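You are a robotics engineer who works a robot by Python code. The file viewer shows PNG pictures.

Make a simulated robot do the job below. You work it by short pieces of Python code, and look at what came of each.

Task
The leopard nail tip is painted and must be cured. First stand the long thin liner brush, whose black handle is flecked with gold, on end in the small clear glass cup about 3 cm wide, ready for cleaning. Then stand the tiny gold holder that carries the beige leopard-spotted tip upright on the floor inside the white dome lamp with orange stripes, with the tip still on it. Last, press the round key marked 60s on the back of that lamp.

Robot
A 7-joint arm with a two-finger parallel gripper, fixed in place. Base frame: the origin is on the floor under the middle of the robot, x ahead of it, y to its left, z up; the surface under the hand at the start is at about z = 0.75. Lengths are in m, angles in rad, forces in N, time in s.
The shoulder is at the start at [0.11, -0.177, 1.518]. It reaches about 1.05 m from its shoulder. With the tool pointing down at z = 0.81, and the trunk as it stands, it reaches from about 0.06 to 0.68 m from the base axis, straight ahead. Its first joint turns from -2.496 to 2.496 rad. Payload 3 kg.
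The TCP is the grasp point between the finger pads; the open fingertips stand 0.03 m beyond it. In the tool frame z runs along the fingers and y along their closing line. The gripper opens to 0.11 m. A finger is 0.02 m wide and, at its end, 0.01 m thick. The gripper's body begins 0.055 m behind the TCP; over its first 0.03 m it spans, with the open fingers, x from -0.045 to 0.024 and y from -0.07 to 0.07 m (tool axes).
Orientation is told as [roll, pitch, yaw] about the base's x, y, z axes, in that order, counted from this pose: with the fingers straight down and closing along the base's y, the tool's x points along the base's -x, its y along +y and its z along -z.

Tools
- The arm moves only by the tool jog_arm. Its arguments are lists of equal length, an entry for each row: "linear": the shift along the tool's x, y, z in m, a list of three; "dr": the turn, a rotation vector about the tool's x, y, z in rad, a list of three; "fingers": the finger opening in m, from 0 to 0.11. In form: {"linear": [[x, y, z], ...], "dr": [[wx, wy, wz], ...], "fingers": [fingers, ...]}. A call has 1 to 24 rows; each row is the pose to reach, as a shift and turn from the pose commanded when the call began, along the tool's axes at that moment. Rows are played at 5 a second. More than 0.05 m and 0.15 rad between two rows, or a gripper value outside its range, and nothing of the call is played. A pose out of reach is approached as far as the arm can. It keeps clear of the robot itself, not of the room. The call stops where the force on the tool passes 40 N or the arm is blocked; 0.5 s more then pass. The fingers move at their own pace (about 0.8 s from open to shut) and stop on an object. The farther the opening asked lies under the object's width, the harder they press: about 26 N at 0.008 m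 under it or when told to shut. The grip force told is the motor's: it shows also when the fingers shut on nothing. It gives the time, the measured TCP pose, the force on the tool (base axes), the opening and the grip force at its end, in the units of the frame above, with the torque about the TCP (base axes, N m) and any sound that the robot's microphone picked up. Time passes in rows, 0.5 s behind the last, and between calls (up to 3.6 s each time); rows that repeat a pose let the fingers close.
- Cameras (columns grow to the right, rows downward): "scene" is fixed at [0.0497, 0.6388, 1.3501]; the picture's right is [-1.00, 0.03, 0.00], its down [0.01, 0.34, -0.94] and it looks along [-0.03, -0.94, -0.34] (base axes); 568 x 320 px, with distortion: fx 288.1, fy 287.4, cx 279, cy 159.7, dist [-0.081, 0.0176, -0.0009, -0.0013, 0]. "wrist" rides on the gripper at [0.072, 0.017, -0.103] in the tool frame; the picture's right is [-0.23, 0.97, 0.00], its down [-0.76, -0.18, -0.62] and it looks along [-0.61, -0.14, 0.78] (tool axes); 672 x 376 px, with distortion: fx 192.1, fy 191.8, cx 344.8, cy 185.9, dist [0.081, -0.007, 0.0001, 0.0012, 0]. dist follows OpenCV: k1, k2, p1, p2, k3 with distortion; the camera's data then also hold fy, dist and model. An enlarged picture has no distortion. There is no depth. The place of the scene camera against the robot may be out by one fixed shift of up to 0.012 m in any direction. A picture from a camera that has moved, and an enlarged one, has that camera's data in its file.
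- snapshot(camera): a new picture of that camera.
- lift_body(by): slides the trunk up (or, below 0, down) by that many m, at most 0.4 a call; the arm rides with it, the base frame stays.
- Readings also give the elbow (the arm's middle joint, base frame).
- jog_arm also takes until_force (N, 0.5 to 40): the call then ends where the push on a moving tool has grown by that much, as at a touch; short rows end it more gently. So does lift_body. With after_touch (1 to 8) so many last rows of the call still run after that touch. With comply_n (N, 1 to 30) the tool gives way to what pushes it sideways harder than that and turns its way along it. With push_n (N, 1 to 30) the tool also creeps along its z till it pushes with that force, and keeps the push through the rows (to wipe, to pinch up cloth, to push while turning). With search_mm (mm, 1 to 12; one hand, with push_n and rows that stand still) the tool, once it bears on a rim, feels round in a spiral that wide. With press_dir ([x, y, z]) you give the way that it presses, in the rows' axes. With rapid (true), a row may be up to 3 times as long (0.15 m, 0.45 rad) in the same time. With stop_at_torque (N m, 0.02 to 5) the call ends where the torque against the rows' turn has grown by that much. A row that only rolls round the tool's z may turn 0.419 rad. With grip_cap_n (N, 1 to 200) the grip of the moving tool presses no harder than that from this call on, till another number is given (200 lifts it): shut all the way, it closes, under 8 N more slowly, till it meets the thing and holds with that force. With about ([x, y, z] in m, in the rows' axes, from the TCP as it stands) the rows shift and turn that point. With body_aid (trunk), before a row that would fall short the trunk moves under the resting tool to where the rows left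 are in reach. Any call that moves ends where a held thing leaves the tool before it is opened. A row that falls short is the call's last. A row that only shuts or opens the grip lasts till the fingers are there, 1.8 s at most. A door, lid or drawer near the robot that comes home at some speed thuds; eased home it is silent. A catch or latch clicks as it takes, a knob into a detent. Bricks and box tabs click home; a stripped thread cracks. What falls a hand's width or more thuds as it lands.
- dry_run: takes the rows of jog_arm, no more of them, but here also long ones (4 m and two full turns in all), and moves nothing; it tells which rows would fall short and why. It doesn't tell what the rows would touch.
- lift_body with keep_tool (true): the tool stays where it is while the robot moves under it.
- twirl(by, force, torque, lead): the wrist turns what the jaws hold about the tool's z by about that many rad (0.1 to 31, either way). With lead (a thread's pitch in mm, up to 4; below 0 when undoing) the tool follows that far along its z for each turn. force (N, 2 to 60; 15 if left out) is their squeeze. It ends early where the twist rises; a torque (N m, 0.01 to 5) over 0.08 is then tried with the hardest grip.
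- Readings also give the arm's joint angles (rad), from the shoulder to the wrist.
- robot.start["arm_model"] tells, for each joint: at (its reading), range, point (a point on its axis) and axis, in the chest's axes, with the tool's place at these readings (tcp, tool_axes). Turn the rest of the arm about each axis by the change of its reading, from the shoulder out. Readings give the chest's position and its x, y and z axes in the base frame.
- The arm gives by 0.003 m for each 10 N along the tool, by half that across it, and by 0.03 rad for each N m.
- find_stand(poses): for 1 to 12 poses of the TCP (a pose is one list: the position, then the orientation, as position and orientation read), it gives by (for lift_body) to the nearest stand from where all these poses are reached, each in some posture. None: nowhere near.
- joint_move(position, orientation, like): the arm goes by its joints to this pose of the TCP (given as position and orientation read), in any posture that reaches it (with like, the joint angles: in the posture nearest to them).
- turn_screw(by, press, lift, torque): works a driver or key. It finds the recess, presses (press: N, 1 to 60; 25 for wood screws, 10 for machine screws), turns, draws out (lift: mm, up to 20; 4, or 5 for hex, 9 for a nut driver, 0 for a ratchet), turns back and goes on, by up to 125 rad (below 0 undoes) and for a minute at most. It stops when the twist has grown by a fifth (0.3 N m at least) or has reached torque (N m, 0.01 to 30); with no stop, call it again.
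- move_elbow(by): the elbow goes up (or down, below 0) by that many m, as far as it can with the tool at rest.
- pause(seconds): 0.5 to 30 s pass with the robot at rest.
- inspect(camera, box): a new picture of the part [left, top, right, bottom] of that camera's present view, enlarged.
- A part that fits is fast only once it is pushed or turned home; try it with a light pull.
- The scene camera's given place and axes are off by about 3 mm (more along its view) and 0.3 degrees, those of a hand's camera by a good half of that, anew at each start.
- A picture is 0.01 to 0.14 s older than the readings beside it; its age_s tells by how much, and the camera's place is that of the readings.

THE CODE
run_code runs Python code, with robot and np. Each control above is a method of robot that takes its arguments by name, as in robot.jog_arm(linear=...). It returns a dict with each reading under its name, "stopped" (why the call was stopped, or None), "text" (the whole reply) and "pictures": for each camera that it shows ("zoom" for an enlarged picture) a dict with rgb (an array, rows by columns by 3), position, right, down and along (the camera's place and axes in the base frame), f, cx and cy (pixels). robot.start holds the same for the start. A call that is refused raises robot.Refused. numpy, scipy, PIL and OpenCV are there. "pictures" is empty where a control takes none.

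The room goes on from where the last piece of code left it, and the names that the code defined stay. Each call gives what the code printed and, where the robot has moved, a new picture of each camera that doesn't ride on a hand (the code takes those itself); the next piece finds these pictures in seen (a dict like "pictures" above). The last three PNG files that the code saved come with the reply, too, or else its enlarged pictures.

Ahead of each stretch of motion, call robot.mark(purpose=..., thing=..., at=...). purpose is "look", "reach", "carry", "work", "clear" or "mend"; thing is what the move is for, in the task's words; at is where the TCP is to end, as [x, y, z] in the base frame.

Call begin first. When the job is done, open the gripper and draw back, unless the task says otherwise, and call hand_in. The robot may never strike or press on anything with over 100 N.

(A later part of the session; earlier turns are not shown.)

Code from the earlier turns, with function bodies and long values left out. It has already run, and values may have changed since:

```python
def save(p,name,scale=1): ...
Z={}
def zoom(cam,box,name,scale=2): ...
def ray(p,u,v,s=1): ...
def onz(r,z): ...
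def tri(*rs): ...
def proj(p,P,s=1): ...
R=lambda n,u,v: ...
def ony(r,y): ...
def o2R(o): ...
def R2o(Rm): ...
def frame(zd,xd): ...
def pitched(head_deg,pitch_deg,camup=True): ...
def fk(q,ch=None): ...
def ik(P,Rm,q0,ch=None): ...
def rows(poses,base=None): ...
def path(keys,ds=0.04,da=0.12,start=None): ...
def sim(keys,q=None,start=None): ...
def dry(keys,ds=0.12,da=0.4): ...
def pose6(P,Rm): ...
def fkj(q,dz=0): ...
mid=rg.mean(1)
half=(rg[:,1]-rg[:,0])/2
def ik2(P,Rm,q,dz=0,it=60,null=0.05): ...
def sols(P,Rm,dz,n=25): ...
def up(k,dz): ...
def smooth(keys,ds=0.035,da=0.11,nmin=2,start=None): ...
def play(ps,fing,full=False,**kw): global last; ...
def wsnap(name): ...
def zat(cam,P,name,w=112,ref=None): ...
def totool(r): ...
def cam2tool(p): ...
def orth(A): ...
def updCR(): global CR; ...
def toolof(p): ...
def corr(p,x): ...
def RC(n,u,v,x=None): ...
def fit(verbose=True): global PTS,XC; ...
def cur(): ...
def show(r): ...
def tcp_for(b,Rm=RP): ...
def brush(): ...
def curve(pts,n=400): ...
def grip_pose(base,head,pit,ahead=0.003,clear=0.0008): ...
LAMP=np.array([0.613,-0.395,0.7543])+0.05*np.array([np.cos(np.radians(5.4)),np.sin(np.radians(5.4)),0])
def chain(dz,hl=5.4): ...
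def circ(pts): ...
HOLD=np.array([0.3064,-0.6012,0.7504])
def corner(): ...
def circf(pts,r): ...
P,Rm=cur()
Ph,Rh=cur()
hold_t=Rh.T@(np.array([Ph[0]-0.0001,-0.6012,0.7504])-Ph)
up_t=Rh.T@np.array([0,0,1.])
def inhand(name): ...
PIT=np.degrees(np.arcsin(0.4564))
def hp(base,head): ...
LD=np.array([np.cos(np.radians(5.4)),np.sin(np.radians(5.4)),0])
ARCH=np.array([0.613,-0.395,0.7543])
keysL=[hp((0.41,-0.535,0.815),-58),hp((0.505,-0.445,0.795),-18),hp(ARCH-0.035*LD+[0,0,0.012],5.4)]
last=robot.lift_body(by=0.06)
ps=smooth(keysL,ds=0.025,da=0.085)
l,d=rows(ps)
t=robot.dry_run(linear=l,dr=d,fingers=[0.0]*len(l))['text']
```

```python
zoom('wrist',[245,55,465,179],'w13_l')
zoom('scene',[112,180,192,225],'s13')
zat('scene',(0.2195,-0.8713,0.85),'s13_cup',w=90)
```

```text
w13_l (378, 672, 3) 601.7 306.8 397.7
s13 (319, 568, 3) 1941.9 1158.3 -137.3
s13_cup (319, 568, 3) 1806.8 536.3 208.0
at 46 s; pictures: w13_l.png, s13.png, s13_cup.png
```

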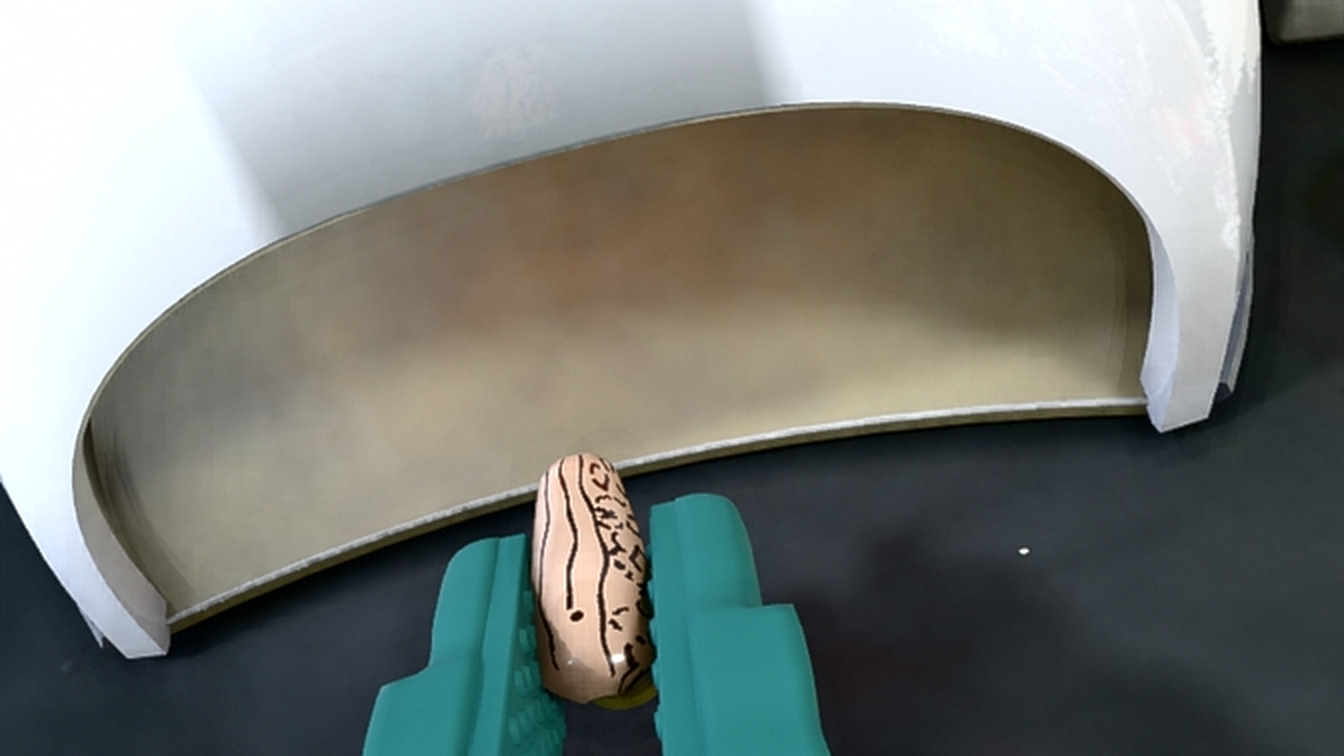

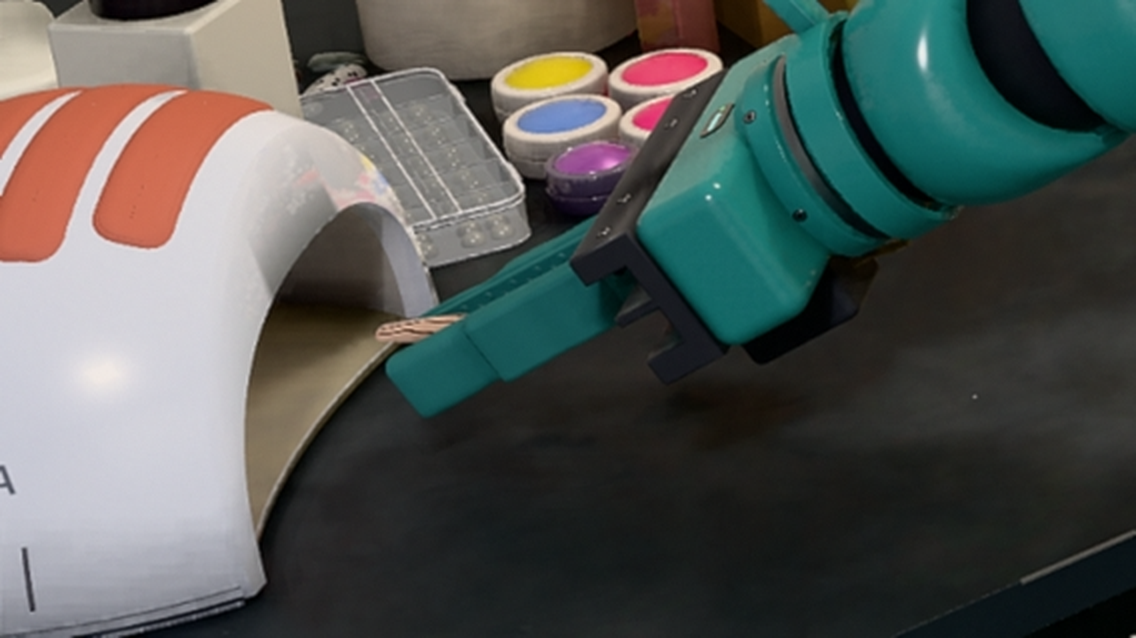

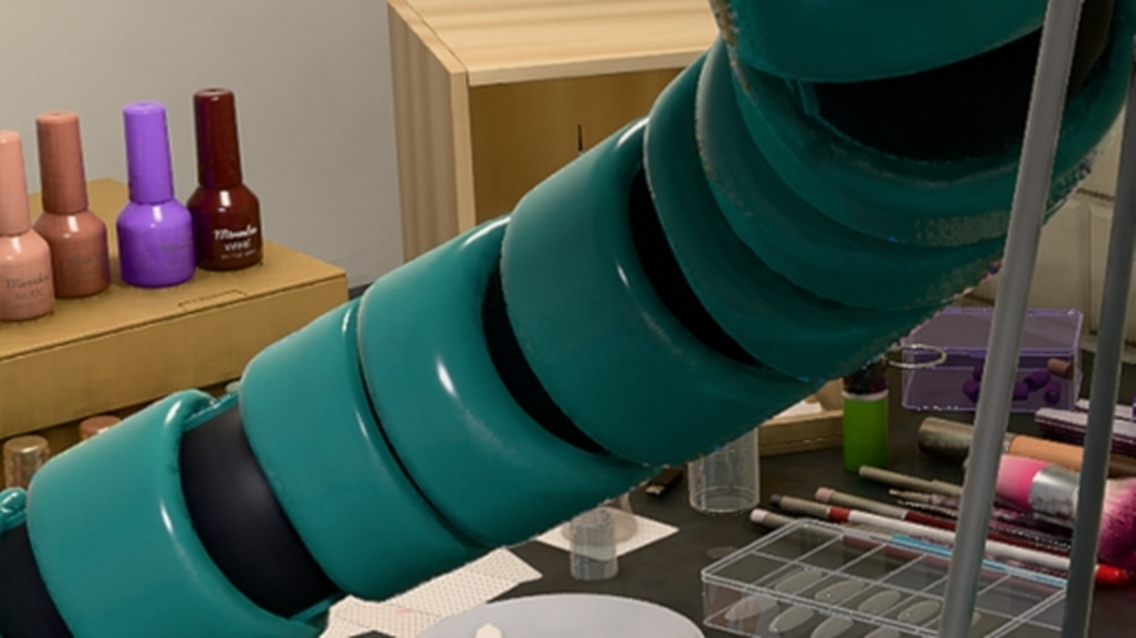

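```python
print('far corner',tri(RC('w13_l',1161,432),RC('w1_lamp',485,96),RC('w2_lamp',318,121)))
print('near corner',tri(RC('w13_l',166,654),RC('w1_lamp',968,423)))
print('floor far',tri(RC('w13_l',1145,400),RC('w1_lamp',475,110),RC('w2_lamp',303,139)))
print('floor near',tri(RC('w13_l',168,621),RC('w1_lamp',950,428)))
print('speck',tri(RC('w13_l',1023,551),RC('w1_lamp',628,137),RC('w2_lamp',548,162)))
ac=curve([(166,654),(110,585),(80,515),(73,470),(88,410),(130,345),(200,285),(300,231),(430,183),(600,136),(740,109),(850,101),(960,112),(1060,143),(1130,195),(1168,260),(1178,330),(1161,432)])
ars=[RC('w13_l',*p) for p in ac]
A3=[]
for nm,uvs in [('w1_lamp',[(413,195),(402,250),(410,310),(440,368),(480,412),(540,456),(600,486),(660,513),(720,536)]),('w2_lamp',[(155,350),(165,455),(220,540),(300,600),(400,640),(500,663),(600,680),(700,692)])]:
  for uv in uvs:
    r=RC(nm,*uv)
    sd=np.array([np.dot(s[0]-r[0],np.cross(r[1],s[1])) for s in ars])
    ix=np.where(np.sign(sd[1:])!=np.sign(sd[:-1]))[0]
    ps_=[tri(r,ars[i])[0] for i in ix];print(nm,uv,ps_)
print('floor edge',[onz(RC('w13_l',*uv),0.7543) for uv in [(168,621),(350,547),(520,488),(700,446),(900,413),(1145,400)]])
P,Rm=cur()
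for nm,uv in dict(topfront=(570,262),botfront=(648,362),botback=(728,350)).items():
    o,d=RC('s13',*uv);o=Rm.T@(o-P);d=Rm.T@d;print(nm,[o+d*(y-o[1])/d[1] for y in (-0.06,-0.065,-0.07)])
for uv in [(300,582),(381,476),(1001,376),(1108,473)]:
    o,d=RC('w13',*uv);o=Rm.T@(o-P);d=Rm.T@d;print(uv,o+d*(0.024-o[0])/d[0])
```

```text
far corner (array([ 0.6171, -0.4721,  0.7532]), [0.001368798973272214, 0.001000019346068524, 0.0003726536509628376])
near corner (array([ 0.5977, -0.3202,  0.7562]), [0.0010422132400849699, 0.0010422132400850124])
floor far (array([ 0.6214, -0.4702,  0.7547]), [0.0009218678782346476, 0.0006472800247936341, 0.00030186706125593423])
floor near (array([ 0.6031, -0.3207,  0.7576]), [0.0013080890508668523, 0.0013080890508667348])
speck (array([ 0.6021, -0.4513,  0.7497]), [0.0014552717278443717, 0.0009421915548296397, 0.0005242629879542286])
w1_lamp (413, 195) [array([ 0.8307, -0.3813,  0.6545]), array([ 0.6216, -0.4678,  0.7797])]
w1_lamp (402, 250) [array([ 0.725 , -0.4176,  0.7333]), array([ 0.6242, -0.4612,  0.7895])]
w1_lamp (410, 310) []
w1_lamp (440, 368) []
w1_lamp (480, 412) []
w1_lamp (540, 456) [array([ 0.6089, -0.4224,  0.8205]), array([ 0.5744, -0.4434,  0.8368])]
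w1_lamp (600, 486) [array([ 0.6117, -0.4056,  0.8191]), array([ 0.5561, -0.4427,  0.8453])]
w1_lamp (660, 513) [array([ 0.6104, -0.3904,  0.819 ]), array([ 0.5431, -0.4394,  0.8508])]
w1_lamp (720, 536) [array([ 0.6089, -0.3741,  0.8179])]
w2_lamp (155, 350) [array([ 0.6504, -0.4532,  0.7794]), array([ 0.625 , -0.4627,  0.7872])]
w2_lamp (165, 455) []
w2_lamp (220, 540) [array([ 0.6099, -0.4474,  0.811 ]), array([ 0.5999, -0.4519,  0.8133])]
w2_lamp (300, 600) [array([ 0.6134, -0.433 ,  0.815 ]), array([ 0.5768, -0.4513,  0.8229])]
w2_lamp (400, 640) [array([ 0.6144, -0.4179,  0.8169]), array([ 0.5616, -0.4474,  0.828 ])]
w2_lamp (500, 663) [array([ 0.6138, -0.4036,  0.8174])]
w2_lamp (600, 680) [array([ 0.6127, -0.3884,  0.8172])]
w2_lamp (700, 692) [array([ 0.6106, -0.3724,  0.8163])]
floor edge [array([ 0.6044, -0.3176,  0.7543]), array([ 0.6141, -0.3481,  0.7543]), array([ 0.621 , -0.3762,  0.7543]), array([ 0.6241, -0.4051,  0.7543]), array([ 0.6248, -0.4355,  0.7543]), array([ 0.6207, -0.4697,  0.7543])]
topfront [array([ 0.0254, -0.06  , -0.0577]), array([ 0.0268, -0.065 , -0.0605]), array([ 0.0282, -0.07  , -0.0632])]
botfront [array([-0.0112, -0.06  , -0.0574]), array([-0.0096, -0.065 , -0.0601]), array([-0.008 , -0.07  , -0.0628])]
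botback [array([-0.0192, -0.06  , -0.0781]), array([-0.0176, -0.065 , -0.0807]), array([-0.0159, -0.07  , -0.0833])]
(300, 582) [ 0.024  -0.0535 -0.0749]
(381, 476) [ 0.024  -0.054  -0.0562]
(1001, 376) [ 0.024   0.0545 -0.0564]
(1108, 473) [ 0.024   0.0549 -0.074 ]
at 46 s; pictures: none, as the robot has not moved
```

```python
LD=np.array([np.cos(np.radians(6)),np.sin(np.radians(6)),0]);ARCH=np.array([0.612,-0.394,0.7546])
TGT=ARCH+0.052*LD
def holder():
    P,Rm=cur();b=P+Rm@hold_t;print('holder base',b,'tilt',np.degrees((Rm@up_t)[:2]));return b
robot.mark(purpose='carry',thing='gold holder with the leopard tip',at=list(map(float,hp(TGT,6)[0])))
ps=smooth([hp(ARCH+0.008*LD+[0,0,0.008],5.8),hp(TGT+[0,0,0.0042],6)],ds=0.008)
l,d=rows(ps);print(robot.dry_run(linear=l,dr=d,fingers=[0.0]*len(l))['text'])
play(ps,0.0,until_force=2.5);b=holder()
zoom('scene',[112,180,192,225],'s14');zoom('wrist',[245,100,465,224],'w14')
```

```text
every row is in reach
t 50.0 P [ 0.6421 -0.3935  0.7827] read [0.6439, -0.393, 0.7825] z [ 0.884   0.0921 -0.4584] y [ 0.1029 -0.9947 -0.0014] F [-0.9, -0.2, -0.3] gap 0.0134 6.6 stop None
   q [-0.473, -0.028, 0.482, 0.18, -0.387, 0.12, -1.747] el [0.2513, -0.3654, 0.9975] trunk [-0.784, 0.106]
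holder base [ 0.663  -0.3913  0.7587] tilt [ 0.1389 -0.1014]
s14 (319, 568, 3) 1941.9 1158.3 -137.3
w14 (378, 672, 3) 591.0 307.3 260.5
at 50 s; pictures: scene, s14.png, w14.png
```

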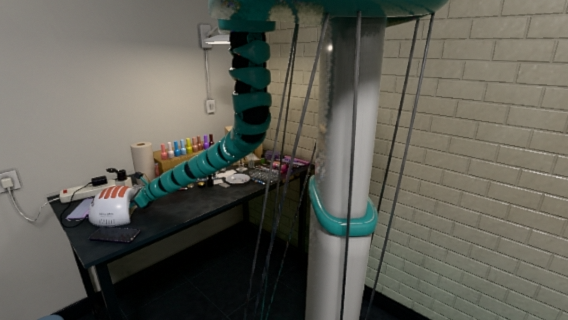

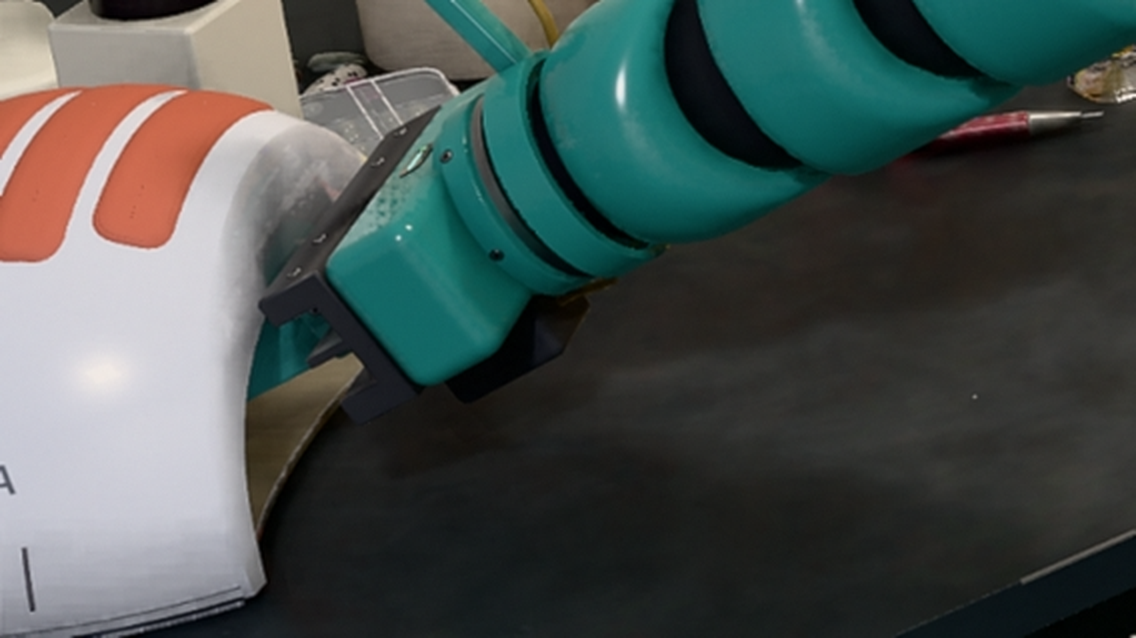

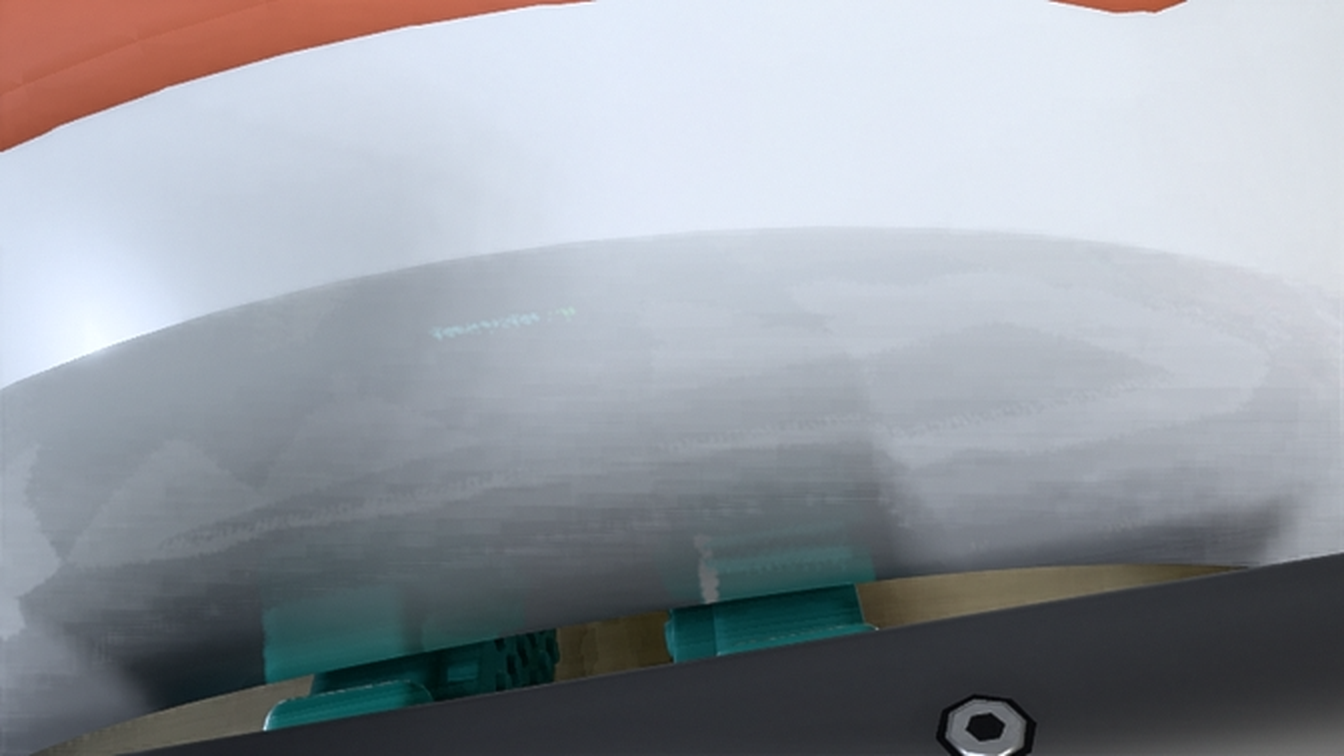

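```python
P,Rm=cur()
ps=[(P+[0,0,-0.00035*k],Rm) for k in range(1,21)]
play(ps,0.0,until_force=1.2,full=True);b=holder()
```

```text
time_s: 52.8
position: [0.6439, -0.3917, 0.7767]
orientation: [-0.001, 1.096, -3.037]
contact_force: [0.4, 0.4, 2.6]
moment: [0.0, -0.02, 0.02]
finger_gap: 0.0134
gripper_force: 6.0
joint angles: [-0.466, -0.023, 0.473, 0.176, -0.393, 0.124, -1.766]
elbow: [0.2521, -0.3587, 0.9903]
joints allow a turn about the tool's z of: [6.109, -1.396]
trunk travel left (down, up): [-0.785, 0.105]
chest position: [0.0018, -0.0033, 1.3937]
chest axes: [[1.0, 0.0, -0.0009], [0.0, 1.0, 0.0021], [0.0009, -0.0021, 1.0]]
stopped in row 11: the force on the tool changed by as much as was asked; the commanded pose now lies on the row's line, as far along as the tool got
t 52.8 P [ 0.6424 -0.3917  0.7779] read [0.6439, -0.3917, 0.7767] z [ 0.8847  0.0918 -0.4571] y [ 0.1029 -0.9947 -0.0006] F [0.4, 0.4, 2.6] gap 0.0134 6.0 stop stopped in row 11: the force on the tool changed by as much as was asked; the commanded pose now lies on the row's line, as far along as the tool got
   q [-0.466, -0.023, 0.473, 0.176, -0.393, 0.124, -1.766] el [0.2521, -0.3587, 0.9903] trunk [-0.785, 0.105]
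holder base [ 0.6634 -0.3895  0.7539] tilt [ 0.0514 -0.0665]
at 53 s; pictures: scene
```

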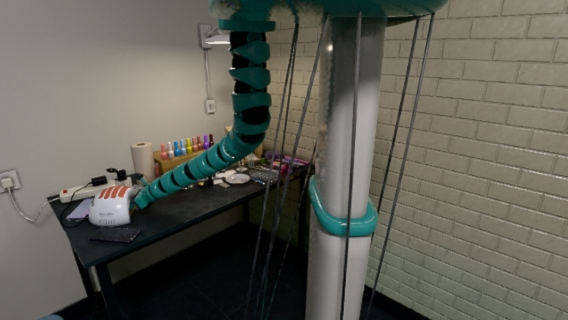

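```python
P,Rm=cur();HB=b.copy()
hz=Rm[:,2].copy();hz[2]=0;hz/=np.linalg.norm(hz)
end=P-hz*0.118+[0,0,0.007]
ps=[(P,Rm)]*3+[(P-hz*s+[0,0,h],Rm) for s,h in [(0.002,0.001),(0.007,0.002),(0.015,0.003),(0.026,0.004),(0.042,0.005),(0.064,0.006),(0.088,0.007),(0.108,0.007),(0.118,0.007)]]
l,d=rows(ps);print(robot.dry_run(linear=l,dr=d,fingers=[0.026]*len(l))['text'])
robot.mark(purpose='clear',thing='gold holder with the leopard tip',at=list(map(float,end)))
play(ps,0.026)
wsnap('w15');zat('wrist',HB+[0,0,0.012],'w15_h',w=112)
```

```text
every row is in reach
t 56.0 P [ 0.5261 -0.406   0.7861] read [0.5257, -0.4055, 0.7858] z [ 0.8843  0.0921 -0.4577] y [ 0.1026 -0.9947 -0.0018] F [0.1, 0.4, -0.6] gap 0.0258 0.2 stop None
   q [-0.127, -0.117, 0.501, 0.305, -0.332, 0.093, -1.815] el [0.1326, -0.3944, 0.9998] trunk [-0.785, 0.105]
w15_h (378, 672, 3) 1178.2 412.4 899.5
at 56 s; pictures: scene, w15.png, w15_h.png
```

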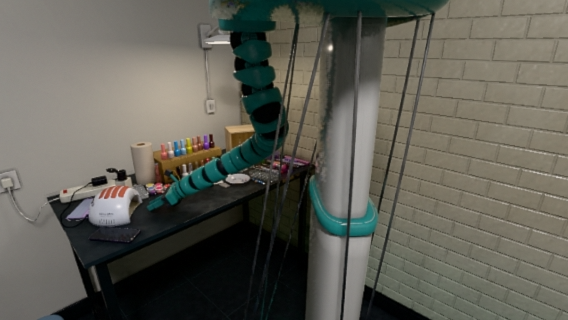

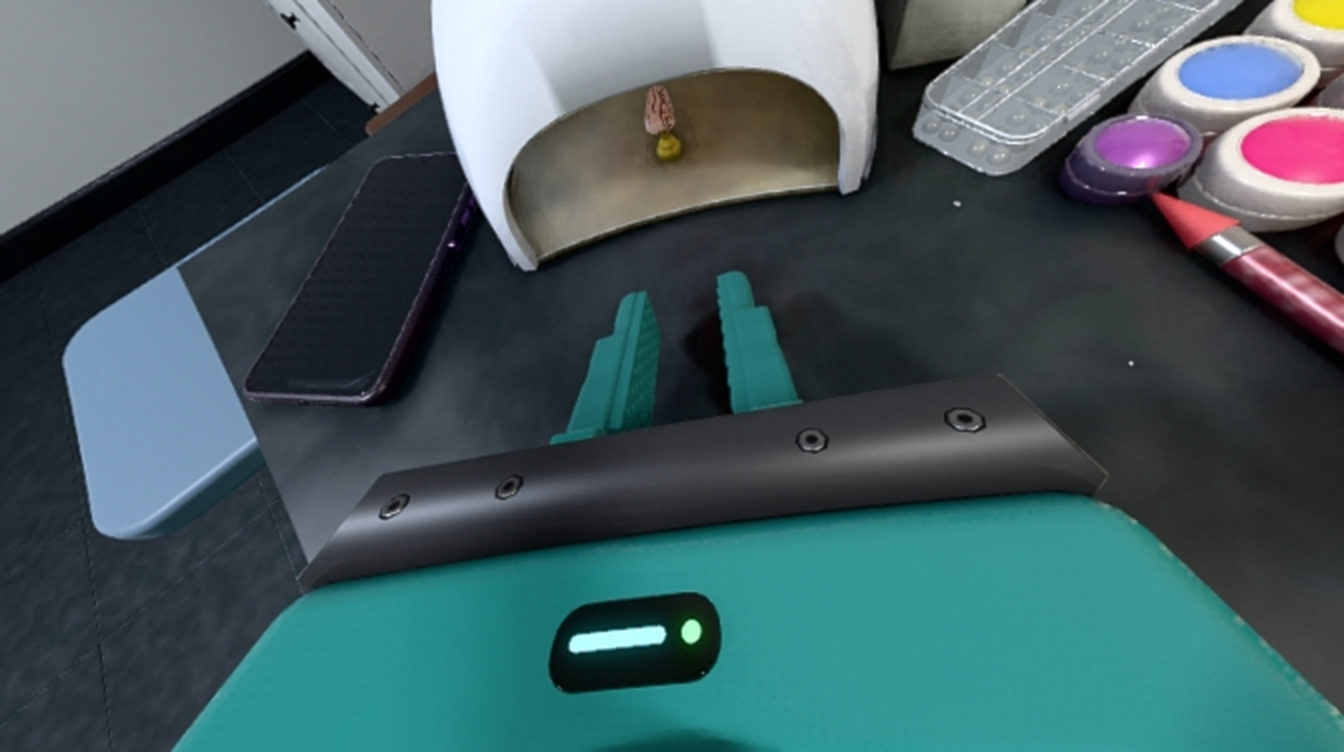

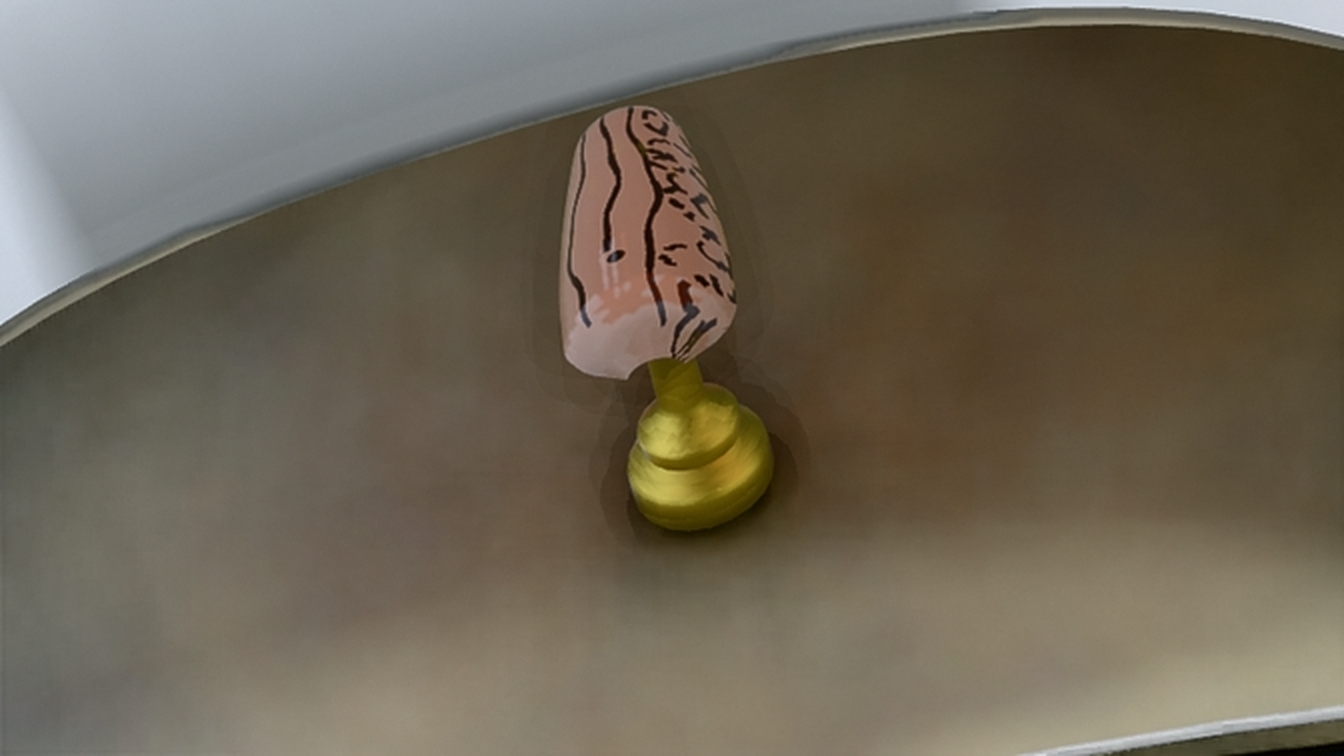

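```python
zoom('scene',[88,192,102,206],'s_key2')
N=np.array([-LD[1],LD[0],0])
def mir(r):
    o,d=r;return o-2*N*((o-ARCH)@N),d-2*N*(d@N)
print(tri(RC('s_key',526,429),mir(RC('s_key',606,210))))
print('display top',tri(RC('s_key',556,331),mir(RC('s_key',592,230))))
print('holder',onz(RC('w15_h',701,470),0.756))
```

```text
s_key2 (319, 568, 3) 4084.6 2975.8 -419.4
(array([ 0.7631, -0.3519,  0.8169]), [0.007340484810438782, 0.007340484810438803])
display top (array([ 0.7622, -0.3661,  0.8231]), [0.003454245859030655, 0.00345424585903093])
holder [ 0.6634 -0.3896  0.756 ]
at 56 s; pictures: s_key2.png
```

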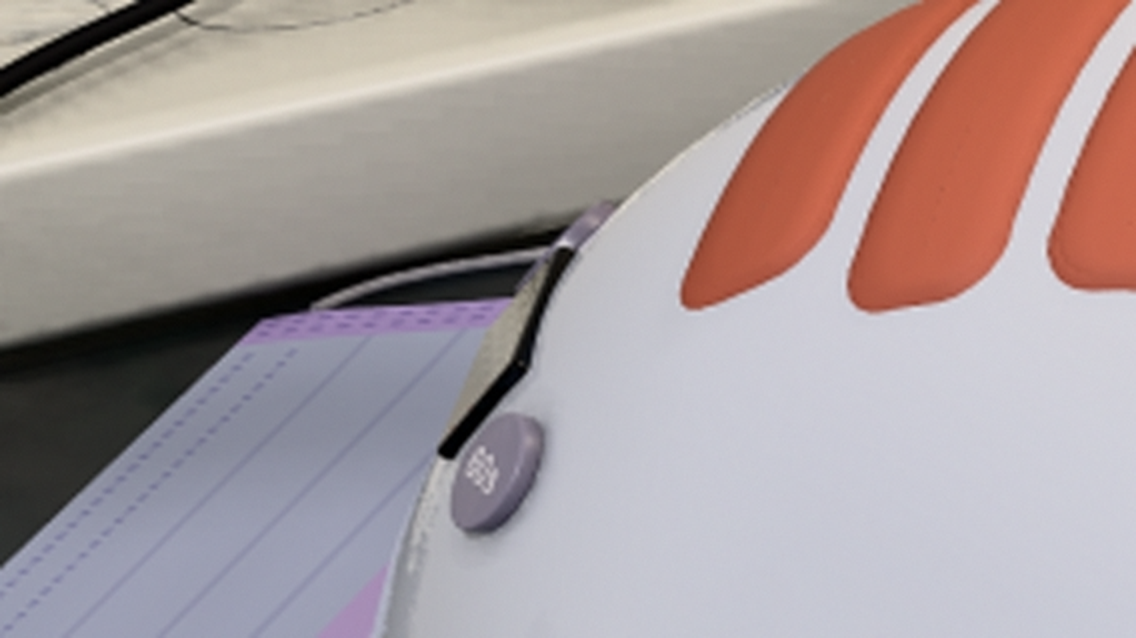

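```python
print('table back corner',onz(ray(corr(robot.start['pictures']['scene'],XC),47,198),0.75))
for pit in (100,110,120):
  for dz in (0,0.1):
    RK=pitched(18,pit)
    tip=np.array([0.763,-0.351,0.816]);nrm=np.array([0.66,0.25,0.7])
    k=[((0.555,-0.40,0.88),pitched(8,45)),((0.68,-0.375,0.935),pitched(13,78)),up((tip+nrm*0.06-RK@np.array([-0.01,0,0.03]),RK),dz),up((tip-RK@np.array([-0.01,0,0.03]),RK),dz)]
    print(pit,dz,k[2][0]);dry(k,0.05,0.15)
```

```text
table back corner [ 1.0936 -0.5248  0.75  ]
100 0 [ 0.8169 -0.3313  0.8858]
13 rows
would fall short: row 9, 10, 11, 12, 13 (row 9: joint 5 at its end (1 is at the shoulder); short by 0.013 m and 0.035 rad; no clear posture reaches the last pose from here; it does with the tool turned by [0.157, -0.506, 0.0] rad about the base axes; with body_aid the robot looks for a place from which the rows are in reach)
100 0.1 [ 0.8169 -0.3313  0.9858]
13 rows
would fall short: row 9, 10, 11, 12, 13 (row 9: joint 5 at its end (1 is at the shoulder); short by 0.009 m and 0.017 rad; no clear posture reaches the last pose from here; it does with the tool turned by [0.087, -0.244, 0.0] rad about the base axes; with body_aid the robot looks for a place from which the rows are in reach)
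110 0 [ 0.8213 -0.3299  0.8828]
13 rows
would fall short: row 9, 10, 11, 12, 13 (row 9: joint 5 at its end (1 is at the shoulder); short by 0.025 m and 0.087 rad; no clear posture reaches the last pose from here; with body_aid the robot looks for a place from which the rows are in reach)
110 0.1 [ 0.8213 -0.3299  0.9828]
13 rows
would fall short: row 9, 10, 11, 12, 13 (row 9: joint 5 at its end (1 is at the shoulder); short by 0.023 m and 0.087 rad; no clear posture reaches the last pose from here; it does with the tool turned by [0.157, -0.506, 0.0] rad about the base axes; with body_aid the robot looks for a place from which the rows are in reach)
120 0 [ 0.8251 -0.3287  0.879 ]
14 rows
would fall short: row 9, 10, 11, 12, 13, 14 (row 9: joint 5 at its end (1 is at the shoulder); short by 0.019 m and 0.087 rad; no clear posture reaches the last pose from here; with body_aid the robot looks for a place from which the rows are in reach)
120 0.1 [ 0.8251 -0.3287  0.979 ]
14 rows
would fall short: row 9, 10, 11, 12, 13, 14 (row 9: joint 5 at its end (1 is at the shoulder); short by 0.016 m and 0.07 rad; no clear posture reaches the last pose from here; with body_aid the robot looks for a place from which the rows are in reach)
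at 56 s; pictures: scene
```

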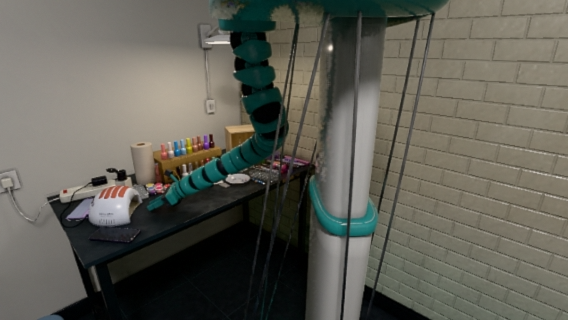

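```python
tip=np.array([0.763,-0.351,0.816]);nrm=np.array([0.66,0.25,0.7]);nrm/=np.linalg.norm(nrm)
def kp(off,RK,tip=tip): return (tip+off-RK@np.array([-0.01,0,0.03]),RK)
for pit in (85,90,100,110):
    RK=pitched(18,pit)
    print(pit,robot.find_stand(poses=[pose6(*kp(nrm*0.02+[0,0,0.03],RK)),pose6(*kp(nrm*0.015,RK)),pose6(*kp(-nrm*0.003,RK))])['text'])
for dz in (-0.15,-0.25,-0.35):
    for pit in (90,100):
        s=sols(*kp(nrm*0.015,pitched(18,pit)),dz,n=20);s.sort(key=lambda q:np.abs((q-mid)/half).max())
        print(dz,pit,len(s))
        for q in s[:4]: print('   ',np.round(q,2),'m %.2f'%np.abs((q-mid)/half).max(),'el',np.round(fkj(q,dz)[2][3],2))
print(fkj(np.array(last['joint angles']),-0.04)[0])
```

```text
85 by: -0.3
90 by: -0.2
100 by: None
110 by: None
-0.15 90 0
-0.15 100 0
-0.25 90 0
-0.25 100 0
-0.35 90 0
-0.35 100 0
[ 0.5046 -0.5082  0.8192]
at 56 s; pictures: scene
```

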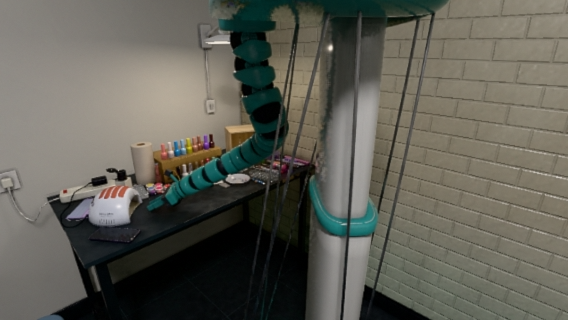

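```python
def dry2(keys,ds=0.05,da=0.15):
    ps=path(keys,ds,da); l,d=rows(ps)
    try: return len(ps),robot.dry_run(linear=l,dr=d,fingers=[0.0]*len(l))['text'][:230]
    except robot.Refused as e: return 'refused',str(e)
for hd in (6,-15):
 for pit in (65,72,80):
  for dz in (0,0.08,0.16):
    RK=pitched(hd,pit)
    k=[((0.55,-0.40,0.87+dz*0.5),pitched(hd,42)),up(((0.69,-0.367,0.915),pitched(hd,min(pit,65))),dz),up(kp(nrm*0.02+[0,0,0.02],RK),dz),up(kp(nrm*0.012,RK),dz),up(kp(-nrm*0.003,RK),dz)]
    print(hd,pit,dz,dry2(k))
```

```text
6 65 0 (10, 'every row is in reach')
6 65 0.08 (11, 'every row is in reach')
6 65 0.16 (12, 'every row is in reach')
6 72 0 (10, 'every row is in reach')
6 72 0.08 (11, 'every row is in reach')
6 72 0.16 (12, 'every row is in reach')
6 80 0 (10, 'would fall short: row 8, 9, 10 (row 8: joint 5 at its end (1 is at the shoulder); short by 0.007 m and 0.017 rad; another posture of the arm reaches the last pose; with body_aid the robot looks for a place from which the rows are ')
6 80 0.08 (11, 'every row is in reach')
6 80 0.16 (12, 'every row is in reach')
-15 65 0 (11, 'every row is in reach')
-15 65 0.08 (11, 'every row is in reach')
-15 65 0.16 (12, 'every row is in reach')
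-15 72 0 (11, 'every row is in reach')
-15 72 0.08 (11, 'every row is in reach')
-15 72 0.16 (12, 'every row is in reach')
-15 80 0 (11, 'would fall short: row 9, 10, 11 (row 9: joint 5 at its end (1 is at the shoulder); short by 0.012 m and 0.035 rad; the last pose is in reach with the trunk moved by -0.05 m; with body_aid the robot looks for a place from which the')
-15 80 0.08 (11, 'would fall short: row 9, 10 (row 9: joint 5 at its end (1 is at the shoulder); short by 0.003 m and 0.017 rad; another posture of the arm reaches the last pose; with body_aid the robot looks for a place from which the rows are in ')
-15 80 0.16 (12, 'would fall short: row 10 (row 10: joint 5 at its end (1 is at the shoulder); short by 0.003 m and 0.0 rad; another posture of the arm reaches the last pose; with body_aid the robot looks for a place from which the rows are in reac')
at 56 s; pictures: scene
```

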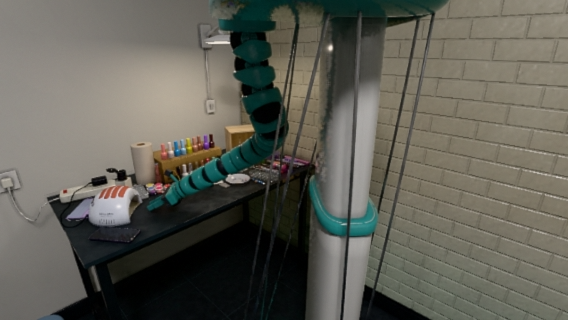

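```python
print('lamp top bound',ony(RC('s_lamp',610,125),-0.39))
keysK=[((0.54,-0.402,0.865),pitched(6,38)),((0.60,-0.387,0.912),pitched(8,54)),((0.70,-0.367,0.918),pitched(10,66))]
ps=smooth(keysK,ds=0.028,da=0.08);print(len(ps))
l,d=rows(ps);t=robot.dry_run(linear=l,dr=d,fingers=[0.0]*len(l))['text'];print(t)
robot.mark(purpose='reach',thing='60s key of the lamp',at=list(map(float,kp(nrm*0.012,pitched(10,72))[0])))
if 'every row' in t:
    play(ps,np.maximum(0,np.linspace(0.022,-0.015,len(ps))))
    wsnap('w16');zat('wrist',(0.765,-0.378,0.818),'w16_k',w=140)
```

```text
lamp top bound [ 0.6532 -0.39    0.875 ]
12
every row is in reach
t 60.5 P [ 0.6994 -0.3656  0.918 ] read [0.6991, -0.3655, 0.9171] z [ 0.4015  0.0743 -0.9129] y [ 0.1773 -0.9842 -0.0021] F [0.3, -0.1, -0.5] gap 0.0 9.0 stop None
   q [-0.077, 0.178, 0.45, 0.323, -2.204, 0.506, -0.314] el [0.3862, -0.3544, 1.1065] trunk [-0.785, 0.105]
w16_k (378, 672, 3) 938.6 250.6 624.9
at 60 s; pictures: scene, w16.png, w16_k.png
```

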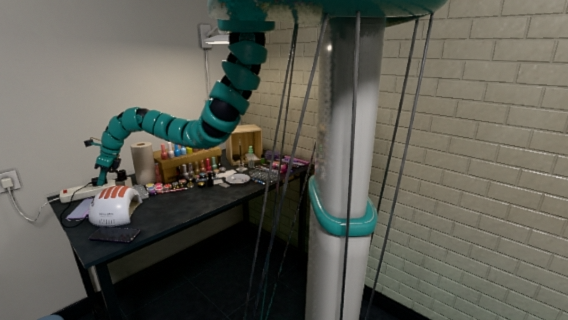

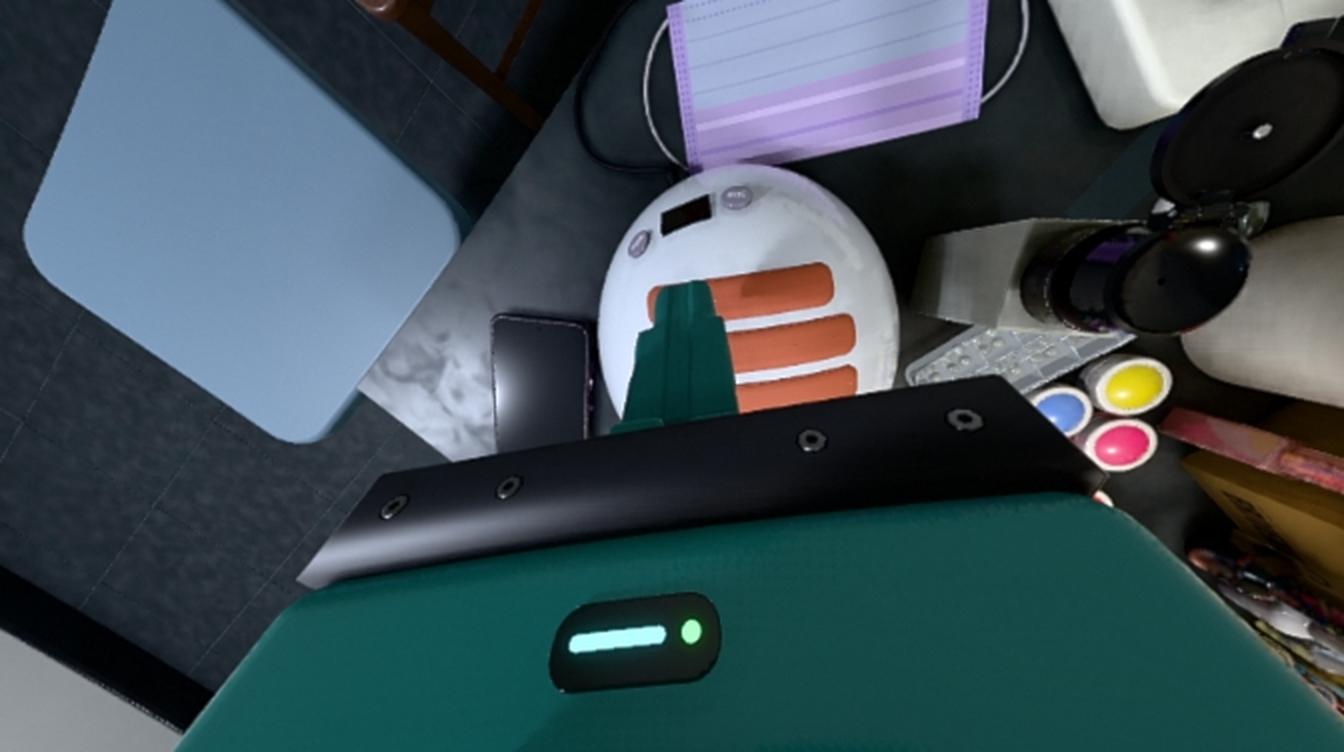

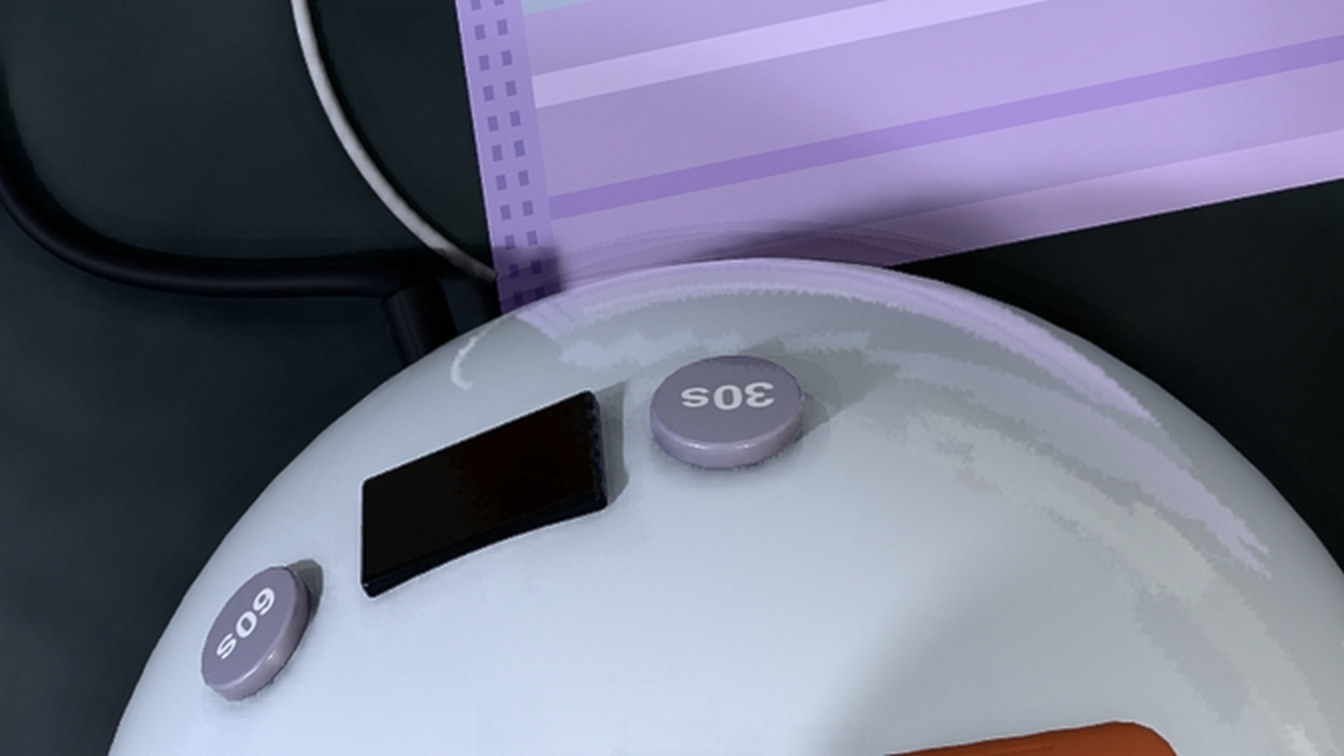

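```python
zoom('scene',[88,192,102,206],'s_key3')
zoom('wrist',[300,105,356,136],'w16_k2')
K,e=tri(RC('w16_k',247,624),RC('s_key2',483,471));print(K,e)
print('display corners',tri(RC('w16_k',364,482),RC('s_key2',441,451)),tri(RC('w16_k',364,582),RC('s_key2',520,362)))
zoom('scene',[70,150,165,229],'s16')
```

```text
s_key3 (319, 568, 3) 4084.6 2975.8 -419.4
w16_k2 (378, 672, 3) 2322.6 537.3 971.3
[ 0.7411 -0.3294  0.8242] [0.0012948195707142846, 0.0012948195707141385]
display corners (array([ 0.7557, -0.3429,  0.82  ]), [0.0010723188085527812, 0.0010723188085524763]) (array([ 0.7439, -0.3445,  0.8323]), [0.000795887084746168, 0.0007958870847460184])
s16 (319, 568, 3) 1111.1 926.8 38.4
at 60 s; pictures: s_key3.png, w16_k2.png, s16.png
```

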